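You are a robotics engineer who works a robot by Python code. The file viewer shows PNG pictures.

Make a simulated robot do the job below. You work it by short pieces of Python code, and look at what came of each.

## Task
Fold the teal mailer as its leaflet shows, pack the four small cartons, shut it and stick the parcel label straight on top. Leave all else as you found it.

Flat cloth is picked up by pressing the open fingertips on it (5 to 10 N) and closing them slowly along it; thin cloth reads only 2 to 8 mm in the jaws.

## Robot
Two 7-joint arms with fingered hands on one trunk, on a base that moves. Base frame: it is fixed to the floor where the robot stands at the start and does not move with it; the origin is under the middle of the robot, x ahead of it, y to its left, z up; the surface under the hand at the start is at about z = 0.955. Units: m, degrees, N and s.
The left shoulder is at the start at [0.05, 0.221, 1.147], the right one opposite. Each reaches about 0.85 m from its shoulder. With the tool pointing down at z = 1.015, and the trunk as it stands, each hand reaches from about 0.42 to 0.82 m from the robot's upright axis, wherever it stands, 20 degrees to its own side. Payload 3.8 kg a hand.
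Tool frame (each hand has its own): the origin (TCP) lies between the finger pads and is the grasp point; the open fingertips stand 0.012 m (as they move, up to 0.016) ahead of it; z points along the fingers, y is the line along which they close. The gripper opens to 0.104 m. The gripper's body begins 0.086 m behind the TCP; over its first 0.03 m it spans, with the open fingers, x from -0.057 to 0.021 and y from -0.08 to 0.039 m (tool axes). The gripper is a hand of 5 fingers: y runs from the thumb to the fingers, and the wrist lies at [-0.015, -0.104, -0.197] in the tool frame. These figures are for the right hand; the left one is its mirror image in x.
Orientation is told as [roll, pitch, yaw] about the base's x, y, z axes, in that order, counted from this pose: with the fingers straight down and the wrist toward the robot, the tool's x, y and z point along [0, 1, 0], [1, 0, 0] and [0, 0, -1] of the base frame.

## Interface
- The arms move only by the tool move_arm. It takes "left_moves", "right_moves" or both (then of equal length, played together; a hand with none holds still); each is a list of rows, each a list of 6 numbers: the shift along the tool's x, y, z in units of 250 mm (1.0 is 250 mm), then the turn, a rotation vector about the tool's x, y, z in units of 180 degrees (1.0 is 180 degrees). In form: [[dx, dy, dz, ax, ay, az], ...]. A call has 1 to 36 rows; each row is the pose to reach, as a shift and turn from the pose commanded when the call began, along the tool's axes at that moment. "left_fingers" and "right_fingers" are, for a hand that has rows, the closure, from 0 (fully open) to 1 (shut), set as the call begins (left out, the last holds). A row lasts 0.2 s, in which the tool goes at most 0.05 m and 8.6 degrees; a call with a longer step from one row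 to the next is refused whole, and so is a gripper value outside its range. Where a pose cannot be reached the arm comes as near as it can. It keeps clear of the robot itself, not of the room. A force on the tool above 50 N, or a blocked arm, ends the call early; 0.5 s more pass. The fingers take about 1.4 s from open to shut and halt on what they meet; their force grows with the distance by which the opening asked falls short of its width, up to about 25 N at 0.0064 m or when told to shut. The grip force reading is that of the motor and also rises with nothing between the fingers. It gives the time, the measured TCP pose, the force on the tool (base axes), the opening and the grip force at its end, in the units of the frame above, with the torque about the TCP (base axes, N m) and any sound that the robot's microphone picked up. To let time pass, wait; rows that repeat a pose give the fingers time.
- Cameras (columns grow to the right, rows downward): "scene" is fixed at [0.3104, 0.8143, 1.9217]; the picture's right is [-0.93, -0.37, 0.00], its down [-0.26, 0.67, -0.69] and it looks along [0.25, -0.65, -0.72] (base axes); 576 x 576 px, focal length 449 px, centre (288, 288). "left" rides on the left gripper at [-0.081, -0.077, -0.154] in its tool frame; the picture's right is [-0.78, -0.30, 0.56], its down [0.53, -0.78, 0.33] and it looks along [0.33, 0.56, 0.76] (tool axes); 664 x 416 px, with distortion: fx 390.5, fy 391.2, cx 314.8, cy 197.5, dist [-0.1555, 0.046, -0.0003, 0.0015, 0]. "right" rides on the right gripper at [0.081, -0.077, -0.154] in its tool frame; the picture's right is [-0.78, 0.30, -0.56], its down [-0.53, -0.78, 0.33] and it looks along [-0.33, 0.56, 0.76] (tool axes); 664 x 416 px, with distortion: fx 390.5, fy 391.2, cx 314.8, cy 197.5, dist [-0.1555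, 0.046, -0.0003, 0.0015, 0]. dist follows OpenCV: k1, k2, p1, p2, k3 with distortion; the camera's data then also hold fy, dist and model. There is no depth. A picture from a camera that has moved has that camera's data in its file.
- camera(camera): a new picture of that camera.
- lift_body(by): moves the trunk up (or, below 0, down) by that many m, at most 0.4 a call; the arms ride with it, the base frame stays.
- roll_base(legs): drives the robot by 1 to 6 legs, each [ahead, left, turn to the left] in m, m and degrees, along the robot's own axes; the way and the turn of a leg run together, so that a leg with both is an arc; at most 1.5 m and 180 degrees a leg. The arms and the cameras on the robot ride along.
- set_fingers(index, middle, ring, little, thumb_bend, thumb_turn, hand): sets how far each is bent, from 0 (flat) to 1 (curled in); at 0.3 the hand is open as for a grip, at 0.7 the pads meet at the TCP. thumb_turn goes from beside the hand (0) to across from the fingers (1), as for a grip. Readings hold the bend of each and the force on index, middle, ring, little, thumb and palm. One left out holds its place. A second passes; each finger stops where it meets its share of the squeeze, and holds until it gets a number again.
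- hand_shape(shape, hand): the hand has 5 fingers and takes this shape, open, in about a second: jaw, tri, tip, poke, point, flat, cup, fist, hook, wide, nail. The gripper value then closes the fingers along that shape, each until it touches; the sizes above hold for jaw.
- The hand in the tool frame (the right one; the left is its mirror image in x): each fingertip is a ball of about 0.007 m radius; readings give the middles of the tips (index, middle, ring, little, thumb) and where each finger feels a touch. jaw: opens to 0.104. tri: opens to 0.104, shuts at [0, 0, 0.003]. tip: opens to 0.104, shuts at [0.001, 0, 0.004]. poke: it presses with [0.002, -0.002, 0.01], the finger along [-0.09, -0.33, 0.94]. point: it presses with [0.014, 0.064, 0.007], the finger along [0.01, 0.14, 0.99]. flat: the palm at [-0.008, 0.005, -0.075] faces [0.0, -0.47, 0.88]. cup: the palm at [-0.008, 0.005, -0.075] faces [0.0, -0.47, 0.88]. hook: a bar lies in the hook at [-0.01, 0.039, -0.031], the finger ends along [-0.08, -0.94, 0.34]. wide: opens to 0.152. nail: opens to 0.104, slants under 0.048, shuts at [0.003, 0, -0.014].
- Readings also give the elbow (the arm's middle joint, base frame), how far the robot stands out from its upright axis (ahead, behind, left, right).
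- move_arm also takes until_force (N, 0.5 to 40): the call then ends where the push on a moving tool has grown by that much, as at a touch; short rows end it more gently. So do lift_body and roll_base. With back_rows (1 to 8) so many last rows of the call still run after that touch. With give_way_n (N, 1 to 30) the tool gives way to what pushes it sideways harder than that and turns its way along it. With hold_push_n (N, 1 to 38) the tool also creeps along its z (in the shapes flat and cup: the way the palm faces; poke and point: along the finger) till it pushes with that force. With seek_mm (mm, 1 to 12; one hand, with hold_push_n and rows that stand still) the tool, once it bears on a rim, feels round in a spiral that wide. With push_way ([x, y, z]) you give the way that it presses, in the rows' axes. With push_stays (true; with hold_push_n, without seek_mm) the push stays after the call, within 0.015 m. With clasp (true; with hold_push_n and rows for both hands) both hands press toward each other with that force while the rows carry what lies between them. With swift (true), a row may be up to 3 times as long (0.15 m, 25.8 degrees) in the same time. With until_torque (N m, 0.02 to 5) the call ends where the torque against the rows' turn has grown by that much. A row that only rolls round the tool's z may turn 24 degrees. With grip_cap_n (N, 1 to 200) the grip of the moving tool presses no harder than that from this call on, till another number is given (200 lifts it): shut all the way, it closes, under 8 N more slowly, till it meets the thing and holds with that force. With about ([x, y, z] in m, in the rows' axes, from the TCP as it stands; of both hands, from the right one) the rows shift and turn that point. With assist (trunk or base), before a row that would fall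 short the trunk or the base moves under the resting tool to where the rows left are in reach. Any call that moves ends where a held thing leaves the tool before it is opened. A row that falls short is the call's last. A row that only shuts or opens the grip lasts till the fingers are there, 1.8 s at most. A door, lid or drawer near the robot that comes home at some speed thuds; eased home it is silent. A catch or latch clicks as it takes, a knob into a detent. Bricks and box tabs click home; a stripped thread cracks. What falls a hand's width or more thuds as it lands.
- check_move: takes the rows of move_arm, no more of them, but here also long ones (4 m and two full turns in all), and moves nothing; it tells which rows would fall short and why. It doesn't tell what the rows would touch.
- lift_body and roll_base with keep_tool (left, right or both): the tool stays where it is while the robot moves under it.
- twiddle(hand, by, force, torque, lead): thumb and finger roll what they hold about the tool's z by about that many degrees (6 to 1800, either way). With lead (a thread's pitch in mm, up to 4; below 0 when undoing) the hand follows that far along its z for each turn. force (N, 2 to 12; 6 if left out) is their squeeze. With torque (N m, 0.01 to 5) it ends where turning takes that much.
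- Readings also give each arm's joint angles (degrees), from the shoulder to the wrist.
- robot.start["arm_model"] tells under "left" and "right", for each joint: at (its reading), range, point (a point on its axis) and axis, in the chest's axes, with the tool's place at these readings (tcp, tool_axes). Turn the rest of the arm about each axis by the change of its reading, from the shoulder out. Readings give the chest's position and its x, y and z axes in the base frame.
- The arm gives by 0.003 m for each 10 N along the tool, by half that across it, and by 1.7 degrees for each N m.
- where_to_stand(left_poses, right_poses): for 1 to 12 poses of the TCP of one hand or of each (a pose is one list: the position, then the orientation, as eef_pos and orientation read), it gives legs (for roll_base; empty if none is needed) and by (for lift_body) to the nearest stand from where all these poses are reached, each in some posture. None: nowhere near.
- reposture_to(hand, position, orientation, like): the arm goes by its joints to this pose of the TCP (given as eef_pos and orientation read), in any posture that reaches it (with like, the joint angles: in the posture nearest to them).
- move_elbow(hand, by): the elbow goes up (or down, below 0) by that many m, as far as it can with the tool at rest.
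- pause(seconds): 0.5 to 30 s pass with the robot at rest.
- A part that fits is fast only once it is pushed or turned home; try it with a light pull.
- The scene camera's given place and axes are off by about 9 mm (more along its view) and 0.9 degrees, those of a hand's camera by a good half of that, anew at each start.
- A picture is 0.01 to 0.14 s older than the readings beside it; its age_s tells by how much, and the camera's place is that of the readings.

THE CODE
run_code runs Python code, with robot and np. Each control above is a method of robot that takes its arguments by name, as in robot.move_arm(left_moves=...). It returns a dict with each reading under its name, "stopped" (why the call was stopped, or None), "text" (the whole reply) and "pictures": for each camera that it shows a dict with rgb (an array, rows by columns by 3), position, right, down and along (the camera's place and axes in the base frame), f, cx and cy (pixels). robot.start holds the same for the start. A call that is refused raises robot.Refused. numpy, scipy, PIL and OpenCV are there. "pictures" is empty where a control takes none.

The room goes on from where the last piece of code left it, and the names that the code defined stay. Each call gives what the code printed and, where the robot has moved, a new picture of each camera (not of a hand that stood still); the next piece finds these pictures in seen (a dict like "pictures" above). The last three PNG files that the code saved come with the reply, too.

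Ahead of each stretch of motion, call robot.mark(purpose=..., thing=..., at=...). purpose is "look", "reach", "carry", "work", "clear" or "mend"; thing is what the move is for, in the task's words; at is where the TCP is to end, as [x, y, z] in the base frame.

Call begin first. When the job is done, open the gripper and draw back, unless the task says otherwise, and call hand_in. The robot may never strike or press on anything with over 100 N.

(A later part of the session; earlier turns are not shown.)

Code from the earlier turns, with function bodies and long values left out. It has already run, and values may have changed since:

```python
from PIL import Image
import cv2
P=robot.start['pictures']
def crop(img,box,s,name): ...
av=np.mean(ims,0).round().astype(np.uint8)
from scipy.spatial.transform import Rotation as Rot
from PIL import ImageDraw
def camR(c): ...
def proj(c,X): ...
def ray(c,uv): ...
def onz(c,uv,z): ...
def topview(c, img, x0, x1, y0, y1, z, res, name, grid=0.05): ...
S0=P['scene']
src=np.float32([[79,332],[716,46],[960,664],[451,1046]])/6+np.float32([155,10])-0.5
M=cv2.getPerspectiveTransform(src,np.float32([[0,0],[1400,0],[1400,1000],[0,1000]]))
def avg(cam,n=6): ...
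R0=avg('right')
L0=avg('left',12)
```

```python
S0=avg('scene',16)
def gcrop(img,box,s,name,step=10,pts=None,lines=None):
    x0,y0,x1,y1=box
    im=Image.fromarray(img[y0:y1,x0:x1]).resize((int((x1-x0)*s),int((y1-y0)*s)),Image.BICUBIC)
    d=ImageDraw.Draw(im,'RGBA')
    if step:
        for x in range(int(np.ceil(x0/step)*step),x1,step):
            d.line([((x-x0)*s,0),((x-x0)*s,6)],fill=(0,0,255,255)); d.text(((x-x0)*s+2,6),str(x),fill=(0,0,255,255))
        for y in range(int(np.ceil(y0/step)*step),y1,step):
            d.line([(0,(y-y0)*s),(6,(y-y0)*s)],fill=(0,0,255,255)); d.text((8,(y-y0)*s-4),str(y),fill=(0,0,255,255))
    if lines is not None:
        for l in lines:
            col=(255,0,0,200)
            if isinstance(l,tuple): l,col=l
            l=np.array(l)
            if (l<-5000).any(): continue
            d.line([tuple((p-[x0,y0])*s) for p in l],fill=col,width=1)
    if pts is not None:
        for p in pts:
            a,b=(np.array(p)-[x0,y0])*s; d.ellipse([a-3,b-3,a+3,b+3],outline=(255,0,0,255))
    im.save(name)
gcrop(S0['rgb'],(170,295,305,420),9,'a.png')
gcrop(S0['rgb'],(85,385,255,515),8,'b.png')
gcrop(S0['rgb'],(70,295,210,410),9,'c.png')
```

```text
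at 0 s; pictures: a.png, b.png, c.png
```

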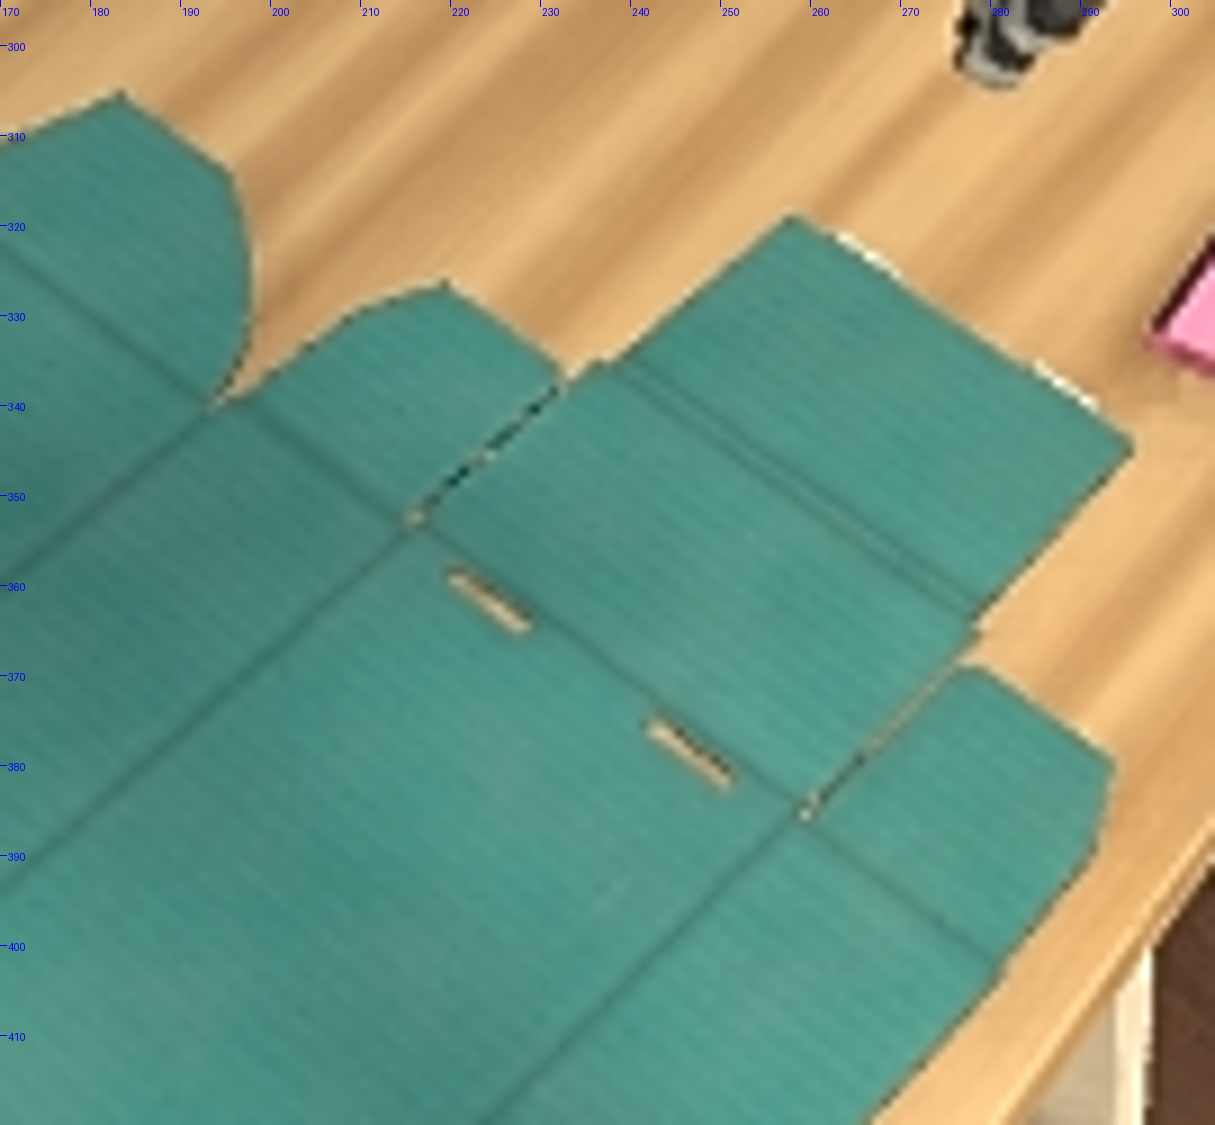

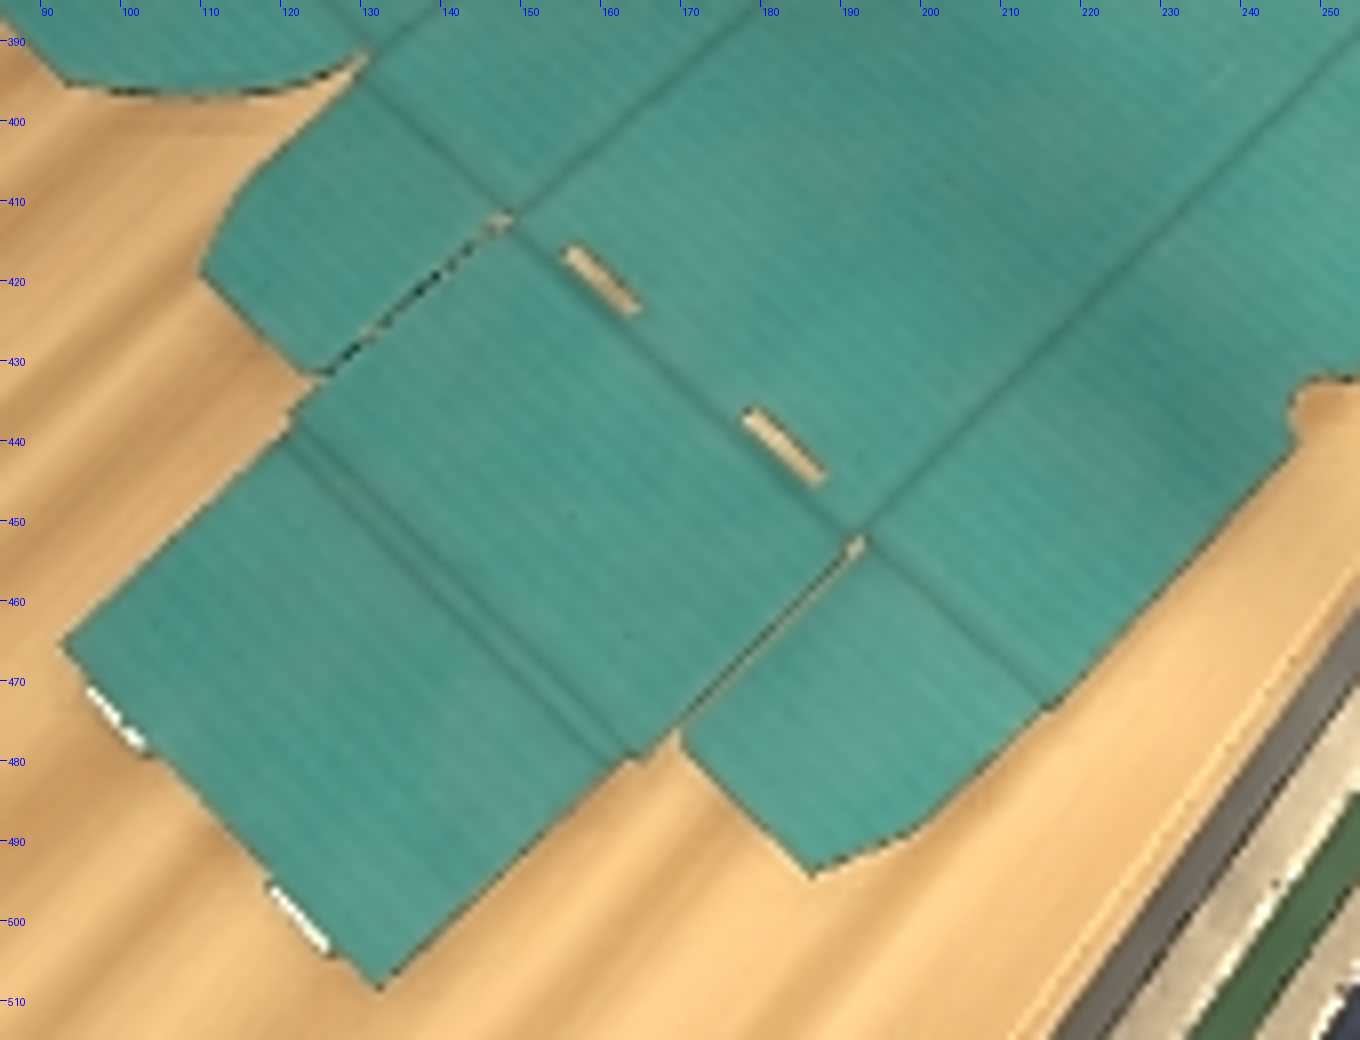

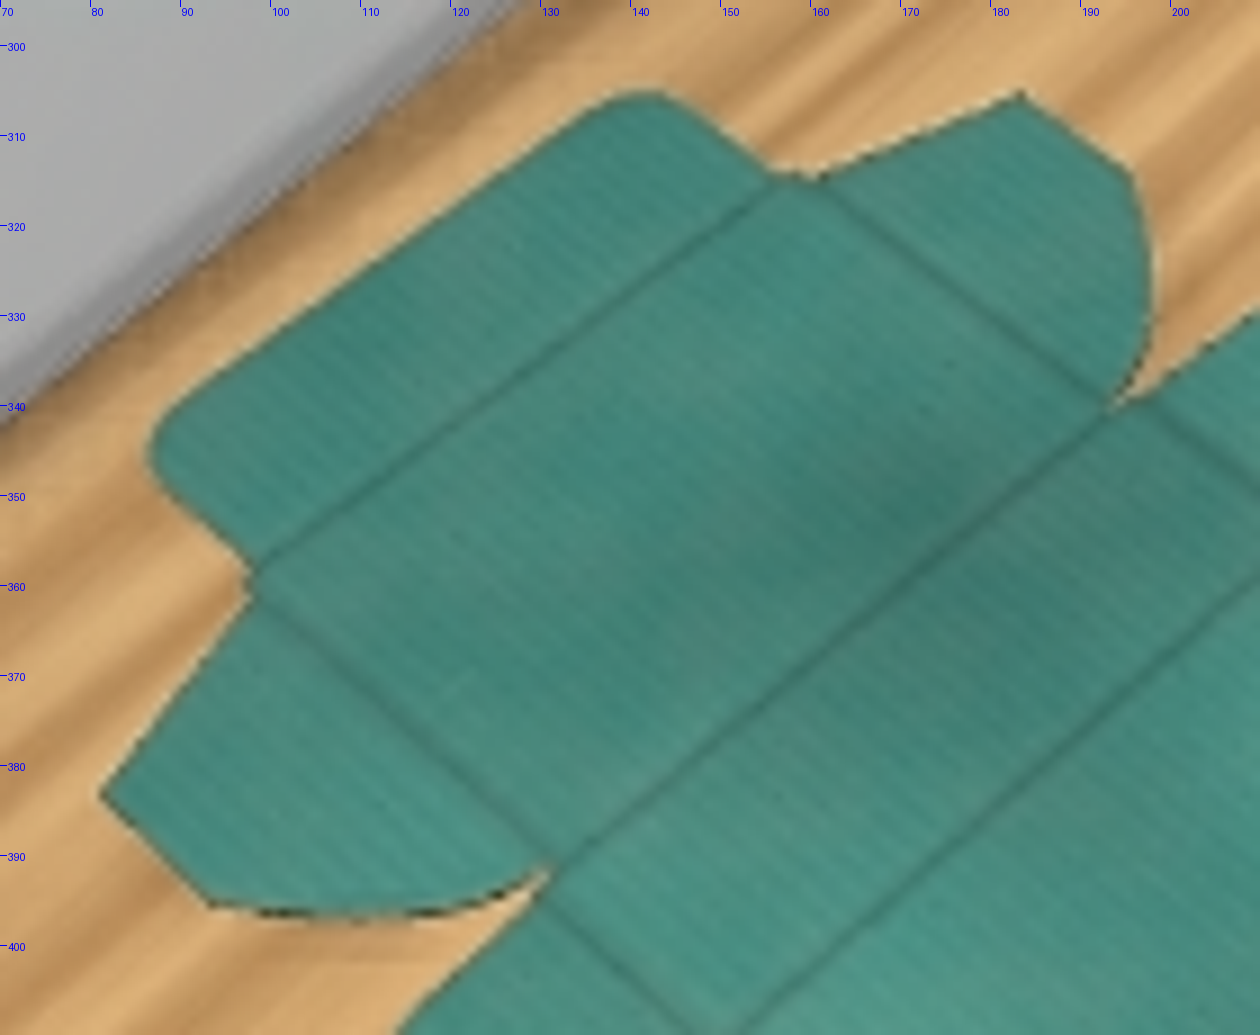

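```python
from scipy.optimize import least_squares
rad=np.radians; deg=np.degrees
def Rz(a): return Rot.from_euler('z',a,degrees=True).as_matrix()
def Ry(a): return Rot.from_euler('y',a,degrees=True).as_matrix()
def Rx(a): return Rot.from_euler('x',a,degrees=True).as_matrix()
G=dict(a=.076,b=.1115,hf=.072,hb=.073,be=.109,el=.066,ec1=.055,ec2=.044,eh=.07,ho=.074,ws=.007,hi=.071,ai=.070,ao=.074,ll=.147,bl=.103,dh=.062,d1=.115,d2=.065,su=.038,sv=.105,ht=.066,bt=.098)
ANG=['F','B','eFL','eFR','eBL','eBR','oL','oR','sL','sR','iL','iR','lid','dL','dR','T']
# panel frame: origin on hinge, e1 outward from hinge, e2 along hinge, n inner (top) face normal
def child(fr,o,d,h,ang):
    O,e1,e2,n=fr; O2=O+o[0]*e1+o[1]*e2; d2=d[0]*e1+d[1]*e2; h2=h[0]*e1+h[1]*e2
    c,s=np.cos(rad(ang)),np.sin(rad(ang))
    return (O2,c*d2+s*n,h2,c*n-s*d2)
def frames(g,st):
    R=Rz(st['yaw'])@Ry(st.get('pitch',0))@Rx(st.get('roll',0)); f={}
    f['base']=(np.array([st['x'],st['y'],st['z']]),R[:,0],R[:,1],R[:,2])
    f['F']=child(f['base'],(-g['a'],0),(-1,0),(0,1),st['F'])
    f['B']=child(f['base'],(g['a'],0),(1,0),(0,1),st['B'])
    f['lid']=child(f['B'],(g['hb'],0),(1,0),(0,1),st['lid'])
    f['T']=child(f['lid'],(g['ll'],0),(1,0),(0,1),st['T'])
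    for s,sg in (('L',1),('R',-1)):
        for w in 'FB': f['e'+w+s]=child(f[w],(0,sg*g['be']),(0,sg),(1,0),st['e'+w+s])
        f['o'+s]=child(f['base'],(0,sg*g['b']),(0,sg),(1,0),st['o'+s])
        f['s'+s]=child(f['o'+s],(g['ho'],0),(1,0),(0,1),st['s'+s])
        f['i'+s]=child(f['s'+s],(g['ws'],0),(1,0),(0,1),st['i'+s])
        f['d'+s]=child(f['lid'],(0,sg*g['bl']),(0,sg),(1,0),st['d'+s])
    return f
def pp(fr,p): 
    return fr[0]+p[0]*fr[1]+p[1]*fr[2]+(p[2]*fr[3] if len(p)>2 else 0)
def named(g,st):
    f=frames(g,st); N={}
    for s,sg in (('L',1),('R',-1)):
        for w,su in (('B',1),('F',-1)):
            N['slot'+w+s]=pp(f['base'],(su*g['su'],sg*g['sv']))
            N['base'+w+s]=pp(f['base'],(su*g['a'],sg*g['b']))
            N['out'+w+s]=pp(f['o'+s],(g['ho'],su*g['ao']))
            N['inn'+w+s]=pp(f['i'+s],(g['hi'],su*g['ai']))
            N['top'+w+s]=pp(f[w],(g['hf'] if w=='F' else g['hb'],sg*g['be']))
            N['e1'+w+s]=pp(f['e'+w+s],(g['el'],g['ec1']))
            N['e2'+w+s]=pp(f['e'+w+s],(g['ec2'],g['eh']))
            N['e0'+w+s]=pp(f['e'+w+s],(g['el'],0.003))
        N['lid0'+s]=pp(f['lid'],(0,sg*g['bl'])); N['lid1'+s]=pp(f['lid'],(g['ll'],sg*g['bl']))
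        N['d1'+s]=pp(f['d'+s],(g['dh'],g['d1'])); N['d2'+s]=pp(f['d'+s],(g['dh'],g['d2']))
    N['notch']=pp(f['F'],(g['hf']-0.01,0))
    return N
def polys(g):
    Q={}
    Q['base']=[(-g['a'],-g['b']),(g['a'],-g['b']),(g['a'],g['b']),(-g['a'],g['b'])]
    Q['F']=[(0,-g['be']),(g['hf'],-g['be']),(g['hf'],g['be']),(0,g['be'])]
    Q['B']=[(0,-g['be']),(g['hb'],-g['be']),(g['hb'],g['be']),(0,g['be'])]
    Q['lid']=[(0,-g['bl']),(g['ll'],-g['bl']),(g['ll'],g['bl']),(0,g['bl'])]
    Q['T']=[(0,-g['bt']),(g['ht']-.018,-g['bt']),(g['ht']-.005,-g['bt']+.005),(g['ht'],-g['bt']+.018),(g['ht'],g['bt']-.018),(g['ht']-.005,g['bt']-.005),(g['ht']-.018,g['bt']),(0,g['bt'])]
    for s in 'LR':
        for w in 'FB': Q['e'+w+s]=[(0,.003),(g['el'],.003),(g['el'],g['ec1']),(g['ec2'],g['eh']),(0,g['eh'])]
        Q['o'+s]=[(0,-g['ao']),(g['ho'],-g['ao']),(g['ho'],g['ao']),(0,g['ao'])]
        Q['s'+s]=[(0,-g['ai']),(g['ws'],-g['ai']),(g['ws'],g['ai']),(0,g['ai'])]
        Q['i'+s]=[(0,-g['ai']),(g['hi'],-g['ai']),(g['hi'],g['ai']),(0,g['ai'])]
        Q['d'+s]=[(0,.004),(.02,.011),(.042,.031),(g['dh'],g['d2']),(g['dh'],g['d1']),(0,g['ll']-.005)]
    return Q
def outlines(g,st):
    f=frames(g,st); return {k:np.array([pp(f[k],p) for p in q+[q[0]]]) for k,q in polys(g).items()}
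def corr(c,d):
    # d: 3 shift (camera axes), 3 rotvec deg (camera axes)
    c=dict(c); R=camR(c); U,_,Vt=np.linalg.svd(R); R=U@Vt
    c['position']=c['position']+np.array(d[:3])@R
    R2=Rot.from_rotvec(rad(d[3:6])).as_matrix().T@R
    c['right'],c['down'],c['along']=R2; return c
oS=dict(slotBR=(224.4,361.7),slotFR=(246.7,378.6),outBR=(236.4,335.0),outFR=(279.2,365.7),innBR=(258.1,318.7),innFR=(296.2,345.0),topFR=(281.4,403),e1FR=(294.1,379.7),e2FR=(291.7,389.4),e1BR=(219.6,326.2),e2BR=(210,329.7),d1R=(183.4,305.1),d2R=(195.9,314.4),topBR=(197.8,339.2),lid0R=(193.3,340.3),baseBR=(216.7,352.8),baseFR=(259.2,385.2),lid1R=(158.9,314.1),lid1L=(97,359.4),
 slotBL=(160.3,420.1),slotFL=(183,440.9),outBL=(121,436.6),outFL=(165,480.3),innBL=(92.5,465.6),innFL=(132.5,509),topFL=(216.9,473.8),e1FL=(186.5,494.8),e2FL=(199.4,489.1),e1BL=(109.8,419),e2BL=(115,408.5),topBL=(130,395.6),baseBL=(148.1,413.1),baseFL=(192.3,451.9),d1L=(80.9,383.1),d2L=(93.3,395.6),lid0L=(131.7,391.4))
oL=dict(slotBR=(342.2,195.0),slotFR=(346.8,251.0),outBR=(395.4,151.6),outFR=(412.8,266.2),innBR=(456,134.4),innFR=(482,243.6),topFR=(357.2,340.4),e1FR=(411.6,317),e2FR=(393,331.8),e1BR=(383.6,119.2),e2BR=(366,118),d1R=(364.8,53.2),d2R=(368.6,77.6),topBR=(339.4,127.6),lid0R=(334,128.2),lid1R=(328.4,58),lid1L=(240,106),baseBR=(344.4,171),baseFR=(353.2,278))
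ST=dict(x=.68,y=.375,z=.957,yaw=-17.8,**{k:0. for k in ANG})
gk=[k for k in G if k not in('ht','bt')]; sk=['x','y','z','yaw']+[k for k in ANG if k not in('T','sL','sR')]
def unpack(p):
    g=dict(G); g.update(zip(gk,p[:len(gk)])); st=dict(ST); st.update(zip(sk,p[len(gk):len(gk)+len(sk)])); return g,st,p[-12:-6],p[-6:]
def res(p):
    g,st,dS,dL=unpack(p); N=named(g,st); r=[]
    for c,o in ((corr(S0,dS),oS),(corr(L0,dL),oL)):
        r+=list(((proj(c,[N[k] for k in o])-np.array(list(o.values())))/0.5).ravel())
    r+=list(dS[:3]/.006)+list(dS[3:]/.55)+list(dL[:3]/.003)+list(dL[3:]/.3)+[(st['z']-.957)/.003]+[(st[k]-2)/6 for k in ANG]
    return np.array(r)
p0=np.array([G[k] for k in gk]+[ST[k] for k in sk]+[0]*12,float)
s=least_squares(res,p0,x_scale='jac'); g,st,dS,dL=unpack(s.x)
sd=np.sqrt(np.diag(np.linalg.inv(s.jac.T@s.jac)))
print('rms',np.sqrt(np.mean(s.fun**2)))
for k,v,e in zip(gk+sk+['dS']*6+['dL']*6,s.x,sd): print(k,round(v,4),round(e,4),end=' | ')
```

```text
rms 0.6316164963480005
a 0.074 0.0006 | b 0.1097 0.0008 | hf 0.0735 0.0008 | hb 0.0734 0.001 | be 0.1081 0.0008 | el 0.0685 0.0007 | ec1 0.056 0.0007 | ec2 0.0443 0.0006 | eh 0.0688 0.0007 | ho 0.0759 0.0007 | ws 0.0188 0.2096 | hi 0.0597 0.2095 | ai 0.0681 0.0006 | ao 0.0751 0.0006 | ll 0.1444 0.0017 | bl 0.0997 0.0007 | dh 0.0652 0.0007 | d1 0.1151 0.0018 | d2 0.0635 0.0015 | su 0.0389 0.0005 | sv 0.1039 0.0007 | x 0.6833 0.0041 | y 0.3777 0.0035 | z 0.9568 0.0026 | yaw -17.532 0.2553 | F -0.3006 1.0966 | B -0.0229 0.9532 | eFL -1.8276 2.3889 | eFR 0.28 1.3658 | eBL 0.043 1.8921 | eBR 0.4921 1.1325 | oL -0.2474 1.2855 | oR -0.4005 0.7462 | iL -0.2353 3.1622 | iR 1.7642 5.9287 | lid -0.2984 1.2259 | dL 0.8064 2.0653 | dR 1.1628 1.3075 | dS -0.0018 0.0047 | dS 0.0015 0.0042 | dS 0.0009 0.0053 | dS -0.5168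 0.2063 | dS 0.4541 0.2647 | dS -0.8408 0.2727 | dL -0.0 0.0027 | dL -0.0001 0.0028 | dL -0.0008 0.0025 | dL 0.3297 0.2582 | dL -0.4258 0.2279 | dL -0.0069 0.2423 |
at 0 s; pictures: none, as the robot has not moved
```

```python
G.update(g); G['ws']=.0075; G['hi']=.071
ST.update(st); ST.update({k:0. for k in ANG})
DS=dS.copy(); DL=dL.copy(); DR=np.zeros(6)
Sc=corr(S0,DS)
def tobox(X,st=None):
    st=st or ST
    return (np.array(X)-[st['x'],st['y'],st['z']])@Rz(st['yaw'])
def frombox(X,st=None):
    st=st or ST
    return np.array(X)@Rz(st['yaw']).T+[st['x'],st['y'],st['z']]
for n,uv,z in [('stool leg',(299,486),0),('shelf',(291,507),0),('edge1',(297,400),.955),('edge2',(170,575),.955),('edge3',(425,220),.955),('wheel',(378,530),0.05),('basefront',(371,480),.2),('wall',(125,297),.955),('wall2',(303,155),.955),('stooltop',(356,385),.45)]:
    X=onz(Sc,uv,z)[0]; print(n,X.round(3),tobox(X).round(3))
gcrop(S0['rgb'],(270,330,576,576),4,'a.png')
gcrop(L0['rgb'],(230,320,400,416),7,'b.png')
gcrop(R0['rgb'],(305,120,445,240),8,'c.png')
```

```text
stool leg [0.495 0.152 0.   ] [-0.112 -0.272 -0.957]
shelf [ 0.496  0.241 -0.   ] [-0.138 -0.187 -0.957]
edge1 [0.479 0.297 0.955] [-0.17  -0.138 -0.002]
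edge2 [0.567 0.72  0.955] [-0.214  0.291 -0.002]
edge3 [ 0.317 -0.524  0.955] [-0.078 -0.97  -0.002]
wheel [0.153 0.208 0.05 ] [-0.454 -0.321 -0.907]
basefront [0.232 0.099 0.2  ] [-0.346 -0.402 -0.757]
wall [1.057 0.176 0.955] [ 0.417 -0.079 -0.002]
wall2 [ 0.859 -0.761  0.955] [ 0.511 -1.033 -0.002]
stooltop [ 0.385 -0.117  0.45 ] [-0.136 -0.562 -0.507]
at 0 s; pictures: a.png, b.png, c.png
```

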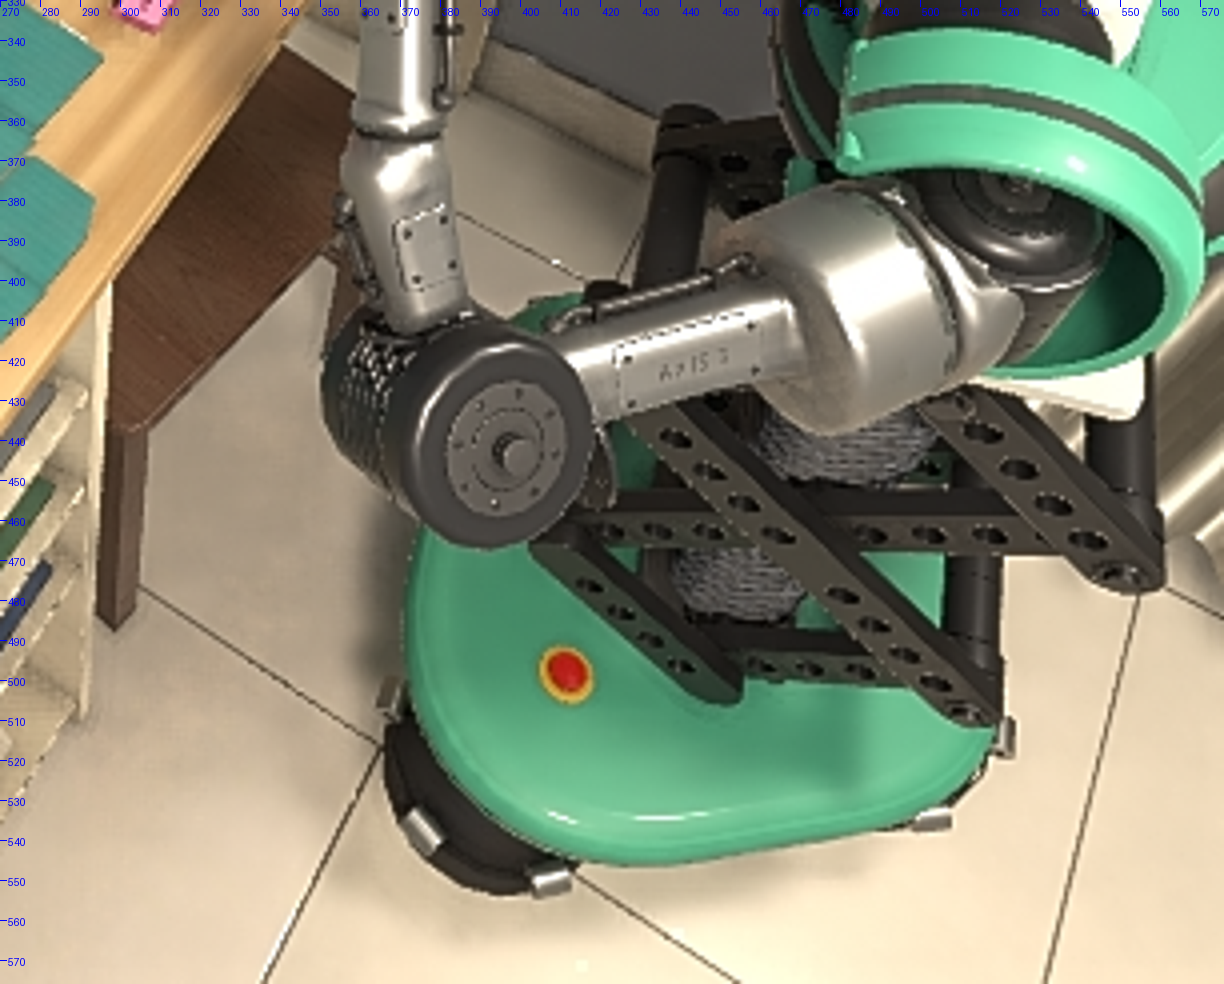

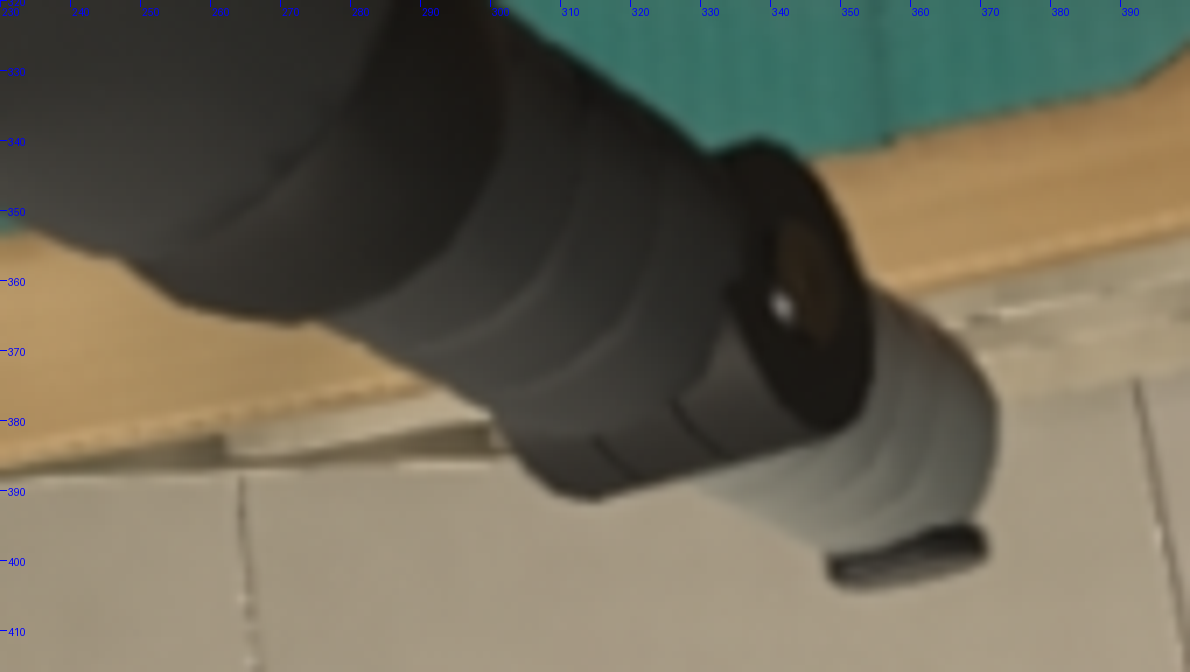

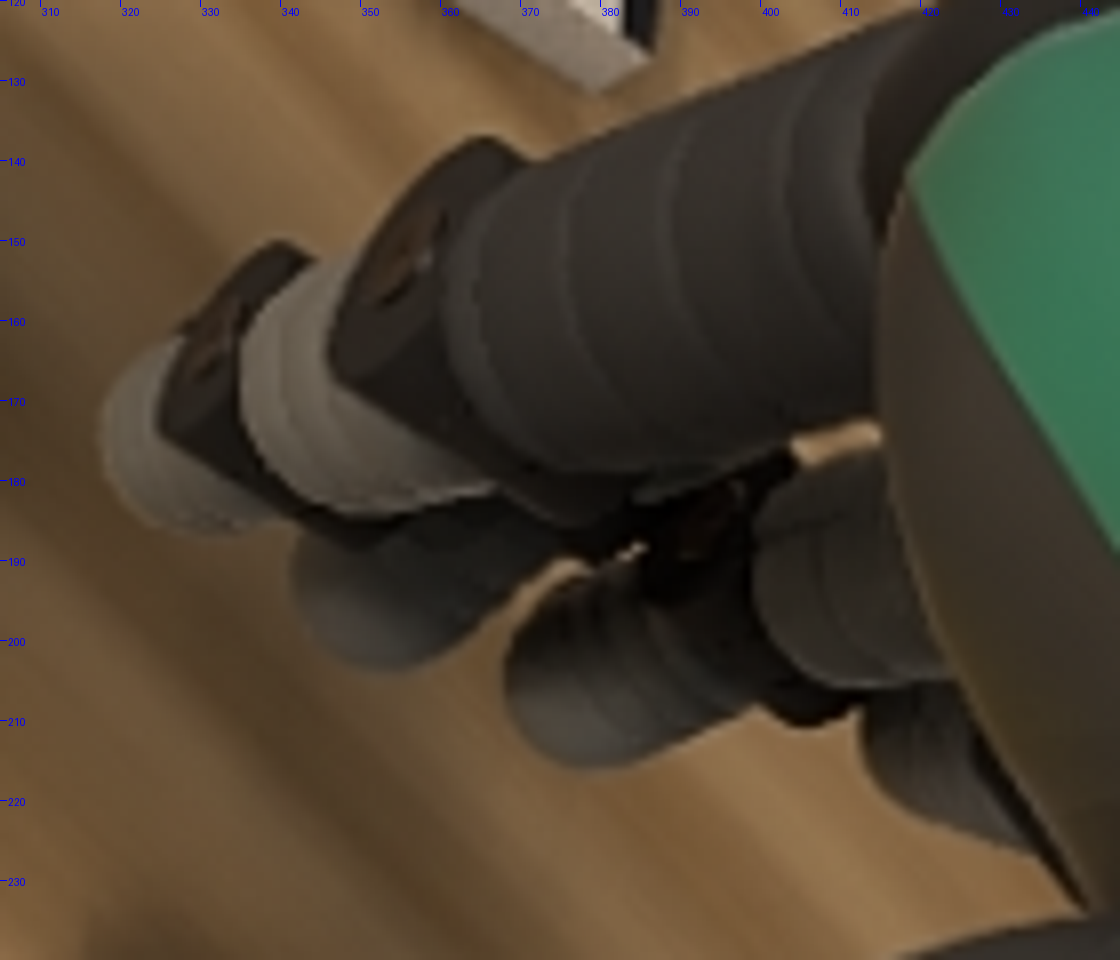

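```python
AM=robot.start['arm_model']
RT0=np.array([[0,1,0],[1,0,0],[0,0,-1.]]).T
def ori2R(o): return Rz(o[2])@Ry(o[1])@Rx(o[0])@RT0
def R2ori(R): return Rot.from_matrix(R@RT0.T).as_euler('xyz',degrees=True)
def orth(R):
    U,_,Vt=np.linalg.svd(R); return U@Vt
def axR(ax,a):
    x,y,z=ax; c,s=np.cos(a),np.sin(a); C=1-c
    return np.array([[c+x*x*C,x*y*C-z*s,x*z*C+y*s],[y*x*C+z*s,c+y*y*C,y*z*C-x*s],[z*x*C-y*s,z*y*C+x*s,c+z*z*C]])
ARM={}
for h in ('left','right'):
    m=AM[h]; ax=np.array(m['axis']); ax/=np.linalg.norm(ax,axis=1,keepdims=True)
    ARM[h]=dict(at=np.array(m['at']),rng=np.array(m['range']),pt=np.array(m['point']),ax=ax,tcp=np.array(m['tcp']),R=orth(np.array(m['tool_axes']).T))
def fk(h,q):
    m=ARM[h]; R=np.eye(3); t=np.zeros(3); pts=[];axs=[]
    for i in range(7):
        p=R@m['pt'][i]+t; a=R@m['ax'][i]; pts.append(p); axs.append(a)
        Ri=axR(a,rad(q[i]-m['at'][i])); R=Ri@R; t=Ri@(t-p)+p
    return R@m['tcp']+t,R@m['R'],np.array(pts),np.array(axs)
def ik(h,p,R,q0,n=60,cen=0.0):
    m=ARM[h]; q=np.array(q0,float); lo,hi=m['rng'].T; mid=(lo+hi)/2; half=(hi-lo)/2
    for it in range(n):
        P_,R_,pts,axs=fk(h,q); e=np.r_[p-P_,0.2*Rot.from_matrix(R@R_.T).as_rotvec()]
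        J=np.r_[np.cross(axs,P_-pts).T,0.2*axs.T]
        free=np.ones(7,bool)
        for k in range(3):
            Jf=J*free; Ji=Jf.T@np.linalg.inv(Jf@Jf.T+1e-4*np.eye(6)); dq=deg(Ji@e)
            if cen and it<n-10: dq+=(np.eye(7)-Ji@Jf)@(-cen*free*((q-mid)/half)**5*20)
            bad=((q>=hi-1e-6)&(dq>0))|((q<=lo+1e-6)&(dq<0))
            if not (bad&free).any(): break
            free&=~bad
        dq*=min(1,20/max(1e-9,abs(dq).max())); q=np.clip(q+dq,lo,hi)
        if not cen and np.linalg.norm(e)<1e-4: break
    P_,R_,pts,axs=fk(h,q)
    return q,np.linalg.norm(p-P_),deg(Rot.from_matrix(R@R_.T).magnitude()),pts
CH0=np.array(robot.start['chest position']); CR0=orth(np.array(robot.start['chest axes']).T)
def test(poses,ru,rv,lift,hd=0,verbose=True):
    Rc=Rz(hd)@CR0; pc=np.array([ru,rv,CH0[2]-0.955+lift])+Rz(hd)@[0.011,0,0]
    qs={h:ARM[h]['at'].copy() for h in ARM}; out=[]
    for n,h,p,R in poses:
        q,ep,er,pts=ik(h,Rc.T@(np.array(p)-pc),Rc.T@R,qs[h],cen=1); 
        if ep>.002 or er>1:
            q2=ik(h,Rc.T@(np.array(p)-pc),Rc.T@R,ARM[h]['at'],cen=1)
            if q2[1]+q2[2]*.003<ep+er*.003: q,ep,er,pts=q2
        qs[h]=q
        if verbose: print('  %-10s %s err %.3f %.1f'%(n,h[0],ep,er),q.round(0),'elbow',(Rc@pts[3]+pc).round(2),'wrist',(Rc@pts[5]+pc).round(2))
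def tipPose(tip,R,off): return np.array(tip)-R@np.array(off)
Rup=Rz(70)@Ry(-25+0)@np.array([[0,-1,0],[0,0,-1],[1,0,0.]]).T  # z ahead, y down
Rup=Rz(70)@Ry(25)@np.array([[0,-1,0],[0,0,-1],[1,0,0.]]).T
print(np.linalg.det(Rup),Rup.round(2))
def arcR(th,R): return Ry(-th)@R
def arcP(th,p): return Ry(-th)@(np.array(p)-[.074,0,0])+[.074,0,0]
poses=[('hold','left',(0,.055,.012),ori2R([0,0,-75])),('side','left',(0,.25,.01),ori2R([0,-20,-80])),('pinch','left',(0,.105,.025),ori2R([0,0,-90])),
('front','right',(-.13,-.04,.01),ori2R([0,-20,15])),('front2','right',(-.04,-.04,.06),ori2R([0,-20,15])),
('side','right',(0,-.25,.01),ori2R([0,-20,80])),('pinch','right',(0,-.105,.025),ori2R([0,0,90])),
('flap','right',(.235,-.15,.01),ori2R([0,-20,60]))]
for th in (110,60,30,0):
    R=arcR(th*0.8,Rup); poses.append(('lid%d'%th,'right',tipPose(arcP(th,(.225,-.17 if th==0 else -.1,.007)),R,(0.006,.059,.003)),R))
for ru,lift in ((-.48,0),(-.48,.1),(-.48,.2),(-.55,.1)):
    print(ru,lift); test(poses,ru,0,lift)
```

```text
0.9999999999999999 [[ 0.94 -0.14  0.31]
 [-0.34 -0.4   0.85]
 [ 0.   -0.91 -0.42]]
-0.48 0
  hold       l err 0.000 0.0 [ 78.  45. -63. 106.  91. -71. -19.] elbow [-0.21  0.41  0.13] wrist [-0.01  0.16  0.21]
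  side       l err 0.000 0.0 [ 38.  59. -16.  96. 115. -81. -61.] elbow [-0.33  0.47  0.07] wrist [-0.01  0.42  0.16]
  pinch      l err 0.000 0.0 [ 79.  48. -61. 100. 104. -79. -42.] elbow [-0.22  0.42  0.14] wrist [0.01 0.21 0.22]
  front      r err 0.034 8.6 [ 124.   31. -112.  144. -133.   83.  -73.] elbow [-0.19 -0.35  0.3 ] wrist [-0.25 -0.05  0.18]
  front2     r err 0.000 0.0 [ 111.   50.  -98.  141. -140.   75.  -94.] elbow [-0.22 -0.42  0.24] wrist [-0.2  -0.1   0.21]
  side       r err 0.070 34.5 [ 142.   77. -147.  129. -114.   19. -172.] elbow [-0.35 -0.5   0.23] wrist [-0.12 -0.29  0.14]
  pinch      r err 0.042 26.8 [ 150.   40. -147.  127.  -96.   16. -172.] elbow [-0.27 -0.4   0.36] wrist [-0.1  -0.17  0.19]
  flap       r err 0.000 0.0 [ 113.   21. -146.   41. -159.  -51.  -88.] elbow [-0.15 -0.31  0.24] wrist [ 0.17 -0.3   0.16]
  lid110     r err 0.008 2.1 [  72.   75.  -91.  144.  -47.  -47. -139.] elbow [-0.34 -0.5   0.15] wrist [-0.21 -0.2   0.08]
  lid60      r err 0.000 0.0 [ 141.   54. -128.  119.   58.  -28. -172.] elbow [-0.28 -0.44  0.31] wrist [-0.07 -0.2   0.25]
  lid30      r err 0.000 0.0 [ 95.  43. -73.  87. -95.  63. -32.] elbow [-0.2  -0.4   0.19] wrist [ 0.05 -0.2   0.27]
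  lid0       r err 0.000 0.0 [100.  27. -83.  42. -72.  80. -55.] elbow [-0.16 -0.33  0.2 ] wrist [ 0.17 -0.27  0.24]
-0.48 0.1
  hold       l err 0.000 0.0 [ 63.  43. -61. 104.  81. -65. -25.] elbow [-0.23  0.4   0.17] wrist [-0.01  0.16  0.21]
  side       l err 0.000 0.0 [ 28.  53. -16.  91. 109. -78. -72.] elbow [-0.34  0.45  0.13] wrist [-0.01  0.42  0.16]
  pinch      l err 0.000 0.0 [ 64.  46. -58.  99.  95. -73. -48.] elbow [-0.24  0.42  0.18] wrist [0.01 0.21 0.22]
  front      r err 0.016 1.9 [ 120.   17. -139.  144. -164.   83.  -45.] elbow [-0.16 -0.29  0.38] wrist [-0.28 -0.08  0.15]
  front2     r err 0.000 0.0 [  97.   48. -107.  139. -163.   73.  -88.] elbow [-0.21 -0.42  0.28] wrist [-0.2  -0.1   0.21]
  side       r err 0.025 11.1 [ 114.   56. -147.   79. -164.  -61. -124.] elbow [-0.25 -0.46  0.31] wrist [ 0.   -0.44  0.11]
  pinch      r err 0.037 17.8 [ 123.   36. -147.   96. -164.  -33. -116.] elbow [-0.2  -0.38  0.37] wrist [ 0.01 -0.23  0.17]
  flap       r err 0.000 0.0 [  98.   17. -142.   29. -156.  -52.  -95.] elbow [-0.15 -0.29  0.27] wrist [ 0.17 -0.3   0.16]
  lid110     r err 0.000 0.0 [  48.   69.  -83.  135.  -66.  -49. -134.] elbow [-0.34 -0.48  0.19] wrist [-0.22 -0.2   0.09]
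  lid60      r err 0.000 0.0 [ 125.   54. -129.  119.   27.  -27. -151.] elbow [-0.25 -0.45  0.36] wrist [-0.07 -0.2   0.25]
  lid30      r err 0.000 0.0 [  83.   43.  -73.   89. -103.   54.  -32.] elbow [-0.2  -0.4   0.24] wrist [ 0.05 -0.2   0.27]
  lid0       r err 0.000 0.0 [ 89.  26. -79.  42. -76.  73. -59.] elbow [-0.16 -0.32  0.25] wrist [ 0.17 -0.27  0.24]
-0.48 0.2
  hold       l err 0.000 0.0 [ 51.  39. -60.  96.  74. -58. -33.] elbow [-0.25  0.38  0.22] wrist [-0.01  0.16  0.21]
  side       l err 0.000 0.0 [ 25.  45. -17.  80. 104. -76. -84.] elbow [-0.34  0.42  0.2 ] wrist [-0.01  0.42  0.16]
  pinch      l err 0.000 0.0 [ 51.  41. -54.  91.  87. -69. -57.] elbow [-0.26  0.4   0.23] wrist [0.01 0.21 0.22]
  front      r err 0.012 5.8 [ 110.    2. -147.  133. -164.   86.  -34.] elbow [-0.14 -0.22  0.43] wrist [-0.28 -0.07  0.17]
  front2     r err 0.005 3.7 [ 123.   11. -147.  128. -164.   67.  -41.] elbow [-0.16 -0.26  0.49] wrist [-0.19 -0.08  0.22]
  side       r err 0.006 2.7 [ 104.   53. -147.   77. -164.  -53. -131.] elbow [-0.24 -0.44  0.39] wrist [-0.01 -0.42  0.15]
  pinch      r err 0.019 12.4 [ 112.   34. -147.   93. -164.  -25. -123.] elbow [-0.18 -0.37  0.43] wrist [-0.01 -0.23  0.19]
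  flap       r err 0.022 0.7 [  78.    7. -141.    2. -153.  -59.  -98.] elbow [-0.16 -0.24  0.27] wrist [ 0.15 -0.29  0.17]
  lid110     r err 0.000 0.0 [  -3.   46.  -38.  118. -104.  -27. -119.] elbow [-0.45 -0.42  0.18] wrist [-0.22 -0.2   0.09]
  lid60      r err 0.000 0.0 [ 103.   54. -121.  114.    3.  -28. -139.] elbow [-0.24 -0.44  0.39] wrist [-0.07 -0.2   0.25]
  lid30      r err 0.000 0.0 [  84.   43.  -90.   85. -102.   38.  -32.] elbow [-0.2  -0.4   0.33] wrist [ 0.05 -0.2   0.27]
  lid0       r err 0.000 0.0 [ 81.  18. -77.  26. -77.  67. -71.] elbow [-0.15 -0.28  0.31] wrist [ 0.17 -0.27  0.24]
-0.55 0.1
  hold       l err 0.000 0.0 [ 68.  34. -60.  85.  84. -67. -35.] elbow [-0.27  0.36  0.17] wrist [-0.01  0.16  0.21]
  side       l err 0.000 0.0 [ 47.  45. -27.  71. 106. -82. -77.] elbow [-0.34  0.42  0.14] wrist [-0.01  0.42  0.16]
  pinch      l err 0.000 0.0 [ 71.  36. -60.  78.  96. -77. -57.] elbow [-0.27  0.37  0.19] wrist [0.01 0.21 0.22]
  front      r err 0.001 0.6 [ 132.   14. -147.  138. -164.   67.  -39.] elbow [-0.25 -0.28  0.43] wrist [-0.29 -0.09  0.16]
  front2     r err 0.000 0.0 [  94.   46. -101.  125. -159.   64.  -95.] elbow [-0.28 -0.41  0.27] wrist [-0.2  -0.1   0.21]
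  side       r err 0.008 4.2 [ 112.   46. -147.   66. -164.  -63. -117.] elbow [-0.28 -0.42  0.32] wrist [-0.01 -0.42  0.14]
  pinch      r err 0.021 15.5 [ 118.   27. -147.   75. -164.  -47. -110.] elbow [-0.24 -0.34  0.36] wrist [ 0.02 -0.24  0.18]
  flap       r err 0.053 2.8 [  90.    8. -144.    8. -155.  -58.  -89.] elbow [-0.21 -0.24  0.23] wrist [ 0.11 -0.28  0.17]
  lid110     r err 0.000 0.0 [  -3.   11.   -9.  123. -126.   17. -113.] elbow [-0.53 -0.27  0.  ] wrist [-0.22 -0.2   0.09]
  lid60      r err 0.000 0.0 [  63.   45.  -53.  103. -133.   45.  -29.] elbow [-0.31 -0.41  0.18] wrist [-0.07 -0.2   0.25]
  lid30      r err 0.000 0.0 [ 89.  32. -77.  65. -93.  52. -46.] elbow [-0.24 -0.35  0.25] wrist [ 0.05 -0.2   0.27]
  lid0       r err 0.046 2.1 [ 92.   5. -58.   2. -96.  77. -76.] elbow [-0.21 -0.22  0.28] wrist [ 0.12 -0.26  0.24]
at 0 s; pictures: none, as the robot has not moved
```

```python
Lc=corr(L0,DL)
topview(Lc,L0['rgb'],-0.3,1.0,-0.2,1.8,0.0,0.002,'a.png',0.2)
topview(Sc,S0['rgb'],-0.6,0.8,-0.8,1.2,0.0,0.002,'b.png',0.2)
gcrop(L0['rgb'],(0,300,664,416),2,'c.png',50)
poses=[('hold','left',(0,.055,.012),ori2R([0,0,-75])),
('front','right',(-.125,-.05,.01),ori2R([0,-15,0])),('front','right',(-.125,-.05,.01),ori2R([0,-15,15])),('front2','right',(-.04,-.05,.06),ori2R([0,-15,15]))]
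for ru,lift in ((-.56,0),(-.56,.1),(-.6,0),(-.6,.1)):
    print(ru,lift); test(poses,ru,0,lift)
```

```text
-0.56 0
  hold       l err 0.000 0.0 [ 81.  34. -63.  84.  92. -73. -31.] elbow [-0.26  0.36  0.13] wrist [-0.01  0.16  0.21]
  front      r err 0.000 0.0 [ 118.   38. -111.  138. -137.   84.  -73.] elbow [-0.27 -0.38  0.27] wrist [-0.28 -0.07  0.17]
  front      r err 0.000 0.0 [ 104.   51. -100.  140. -143.   74.  -95.] elbow [-0.3  -0.43  0.21] wrist [-0.27 -0.1   0.17]
  front2     r err 0.000 0.0 [ 109.   47.  -96.  123. -131.   66. -107.] elbow [-0.29 -0.41  0.23] wrist [-0.18 -0.1   0.22]
-0.56 0.1
  hold       l err 0.000 0.0 [ 68.  32. -60.  82.  85. -68. -37.] elbow [-0.28  0.35  0.18] wrist [-0.01  0.16  0.21]
  front      r err 0.000 0.0 [ 108.   33. -123.  133. -154.   82.  -63.] elbow [-0.25 -0.36  0.32] wrist [-0.28 -0.07  0.17]
  front      r err 0.000 0.0 [  93.   48. -110.  135. -164.   70.  -88.] elbow [-0.3  -0.42  0.26] wrist [-0.27 -0.1   0.17]
  front2     r err 0.000 0.0 [  95.   46.  -99.  122. -149.   62. -101.] elbow [-0.29 -0.41  0.28] wrist [-0.18 -0.1   0.22]
-0.6 0
  hold       l err 0.000 0.0 [ 83.  27. -62.  70.  92. -75. -38.] elbow [-0.28  0.33  0.14] wrist [-0.01  0.16  0.21]
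  front      r err 0.000 0.0 [ 115.   39. -109.  131. -138.   80.  -79.] elbow [-0.31 -0.38  0.25] wrist [-0.28 -0.07  0.17]
  front      r err 0.000 0.0 [ 103.   49.  -98.  132. -142.   69. -100.] elbow [-0.34 -0.42  0.21] wrist [-0.27 -0.1   0.17]
  front2     r err 0.000 0.0 [ 109.   44.  -97.  114. -130.   62. -111.] elbow [-0.32 -0.4   0.23] wrist [-0.18 -0.1   0.22]
-0.6 0.1
  hold       l err 0.000 0.0 [ 72.  25. -59.  68.  86. -69. -44.] elbow [-0.3   0.32  0.18] wrist [-0.01  0.16  0.21]
  front      r err 0.000 0.0 [ 104.   35. -118.  126. -154.   78.  -70.] elbow [-0.29 -0.37  0.31] wrist [-0.28 -0.07  0.17]
  front      r err 0.000 0.0 [  87.   48. -102.  128. -161.   66.  -95.] elbow [-0.34 -0.42  0.24] wrist [-0.27 -0.1   0.17]
  front2     r err 0.000 0.0 [  96.   43.  -99.  113. -146.   58. -105.] elbow [-0.32 -0.4   0.28] wrist [-0.18 -0.1   0.22]
at 0 s; pictures: a.png, b.png, c.png
```

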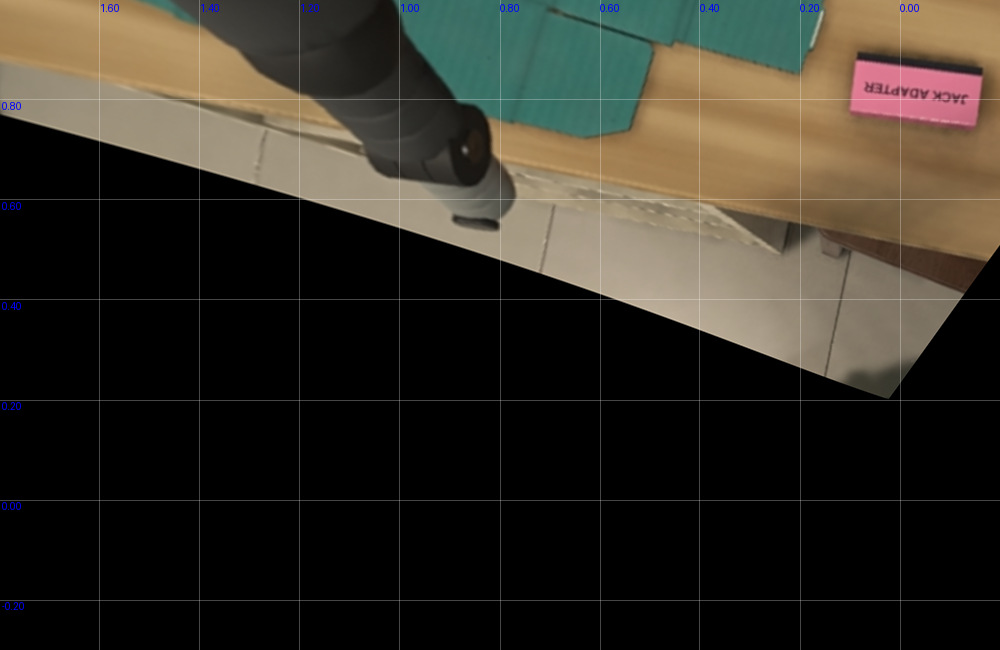

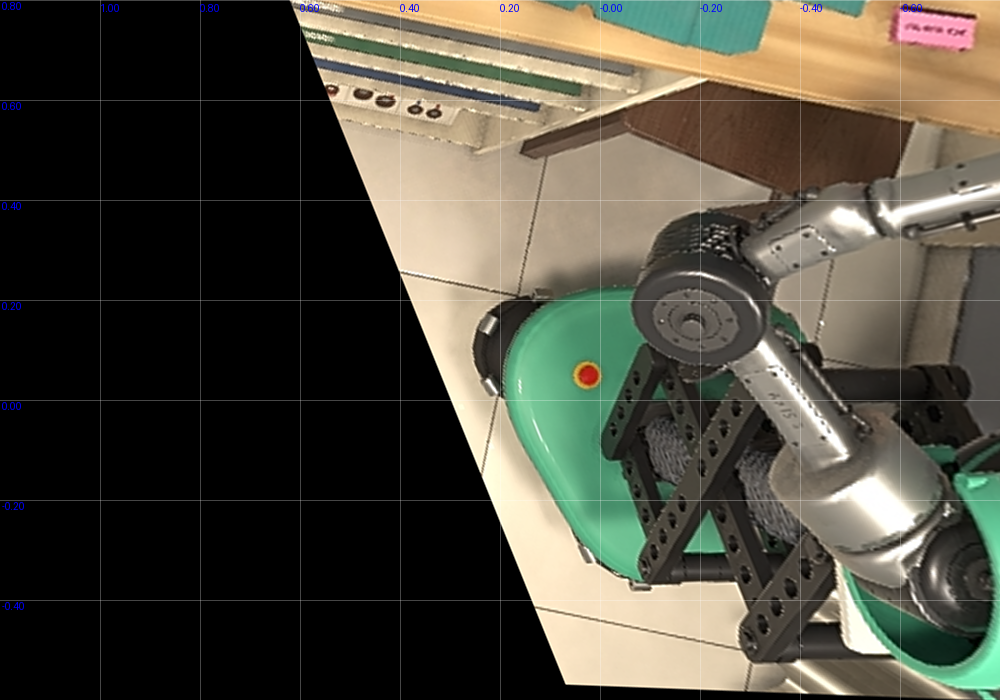

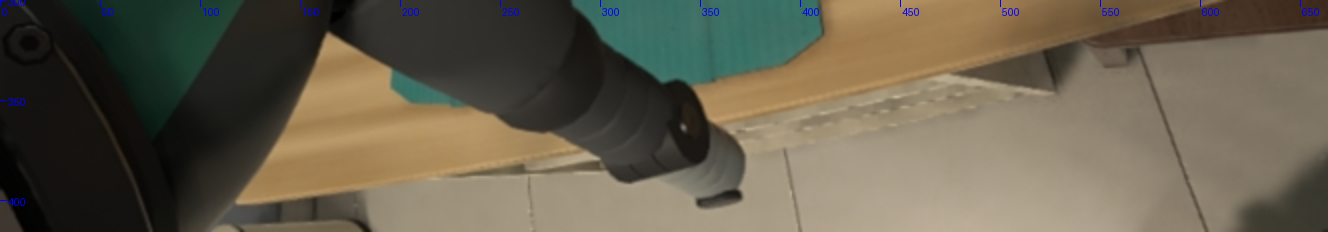

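```python
LAST=dict(robot.start)
def show(r,keys=('eef_pos','orientation','wrist_force','opening','finger forces','joint angles'),hands=('left','right')):
    print('t',r.get('time_s'),'stopped',r.get('stopped'))
    for h in hands:
        print(' ',h,*['%s=%s'%(k,r.get(h+'_'+k)) for k in keys])
def upd(r):
    global LAST
    LAST.update({k:v for k,v in r.items() if k!='pictures'}); return r
def leg_to(x,y,hd):
    x0,y0,h0=LAST['robot x, y, heading']; th=(hd-h0+180)%360-180
    d=Rz(-h0)@np.array([x-x0,y-y0,0]); t=rad(th)
    s=1 if abs(t)<1e-6 else (t/2)/np.sin(t/2)
    d=s*Rz(-th/2)@d
    return [float(d[0]),float(d[1]),float(th)]
tg=frombox([-.55,0,0]); leg=leg_to(tg[0],tg[1],ST['yaw']); print(tg,leg)
robot.mark(purpose='reach',thing='teal mailer',at=[0.68,0.60,1.21])
r=upd(robot.roll_base(legs=[leg])); print(r['text'])
```

```text
[0.1587984  0.54334876 0.9568054 ] [0.07527757281294811, 0.5615699937931611, -17.732005089446375]
time_s: 3.1
left_eef_pos: [0.6791, 0.5913, 1.2113]
left_orientation: [0.0, 0.1, -17.3]
left_wrist_force: [-0.5, 0.7, 0.3]
left_moment: [0.0, -0.01, 0.03]
left_opening: 0.1038
left_grip_force: 0.1
left_shape: jaw
left_bend: [0.3, 0.3, 0.3, 0.3, 0.3, 0.97]
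left_finger forces: [0.1, 0.0, 0.0, 0.0, 0.1, 0.1]
left_fingertips: [[-0.0053, 0.0577, 0.0023], [0.0106, 0.0597, 0.0037], [0.0279, 0.06, 0.0], [0.0429, 0.0572, -0.0189], [0.0002, -0.0592, 0.0016]]
left_joint angles: [97.3, 45.1, -40.8, 106.5, 69.0, -115.2, 45.3]
left_elbow: [0.5366, 0.8521, 1.1684]
right_eef_pos: [0.5489, 0.2295, 1.1457]
right_orientation: [-0.1, 0.2, -17.3]
right_wrist_force: [0.0, -0.1, 0.0]
right_moment: [-0.02, 0.01, -0.01]
right_opening: 0.1033
right_grip_force: 0.1
right_shape: jaw
right_bend: [0.3, 0.3, 0.3, 0.3, 0.3, 0.97]
right_finger forces: [0.1, 0.0, 0.1, 0.0, 0.0, 0.0]
right_fingertips: [[0.0064, 0.0577, 0.0028], [-0.0115, 0.0582, 0.0038], [-0.0281, 0.0593, -0.0001], [-0.0433, 0.057, -0.0195], [0.0004, -0.059, 0.0017]]
right_joint angles: [87.7, 47.9, -41.2, 118.9, -112.7, 111.8, -126.7]
right_elbow: [0.2835, 0.0524, 1.1325]
trunk travel left (down, up): [-0.225, 0.231]
robot x, y, heading: [0.1571, 0.5351, -17.1]
stands out: [0.559, 0.321, 0.496, 0.501]
chest position: [0.1692, 0.5349, 1.1519]
chest axes: [[0.9453, -0.2938, -0.1414], [0.2966, 0.955, -0.0015], [0.1355, -0.0405, 0.99]]
at 3 s; pictures: scene, right, left
```

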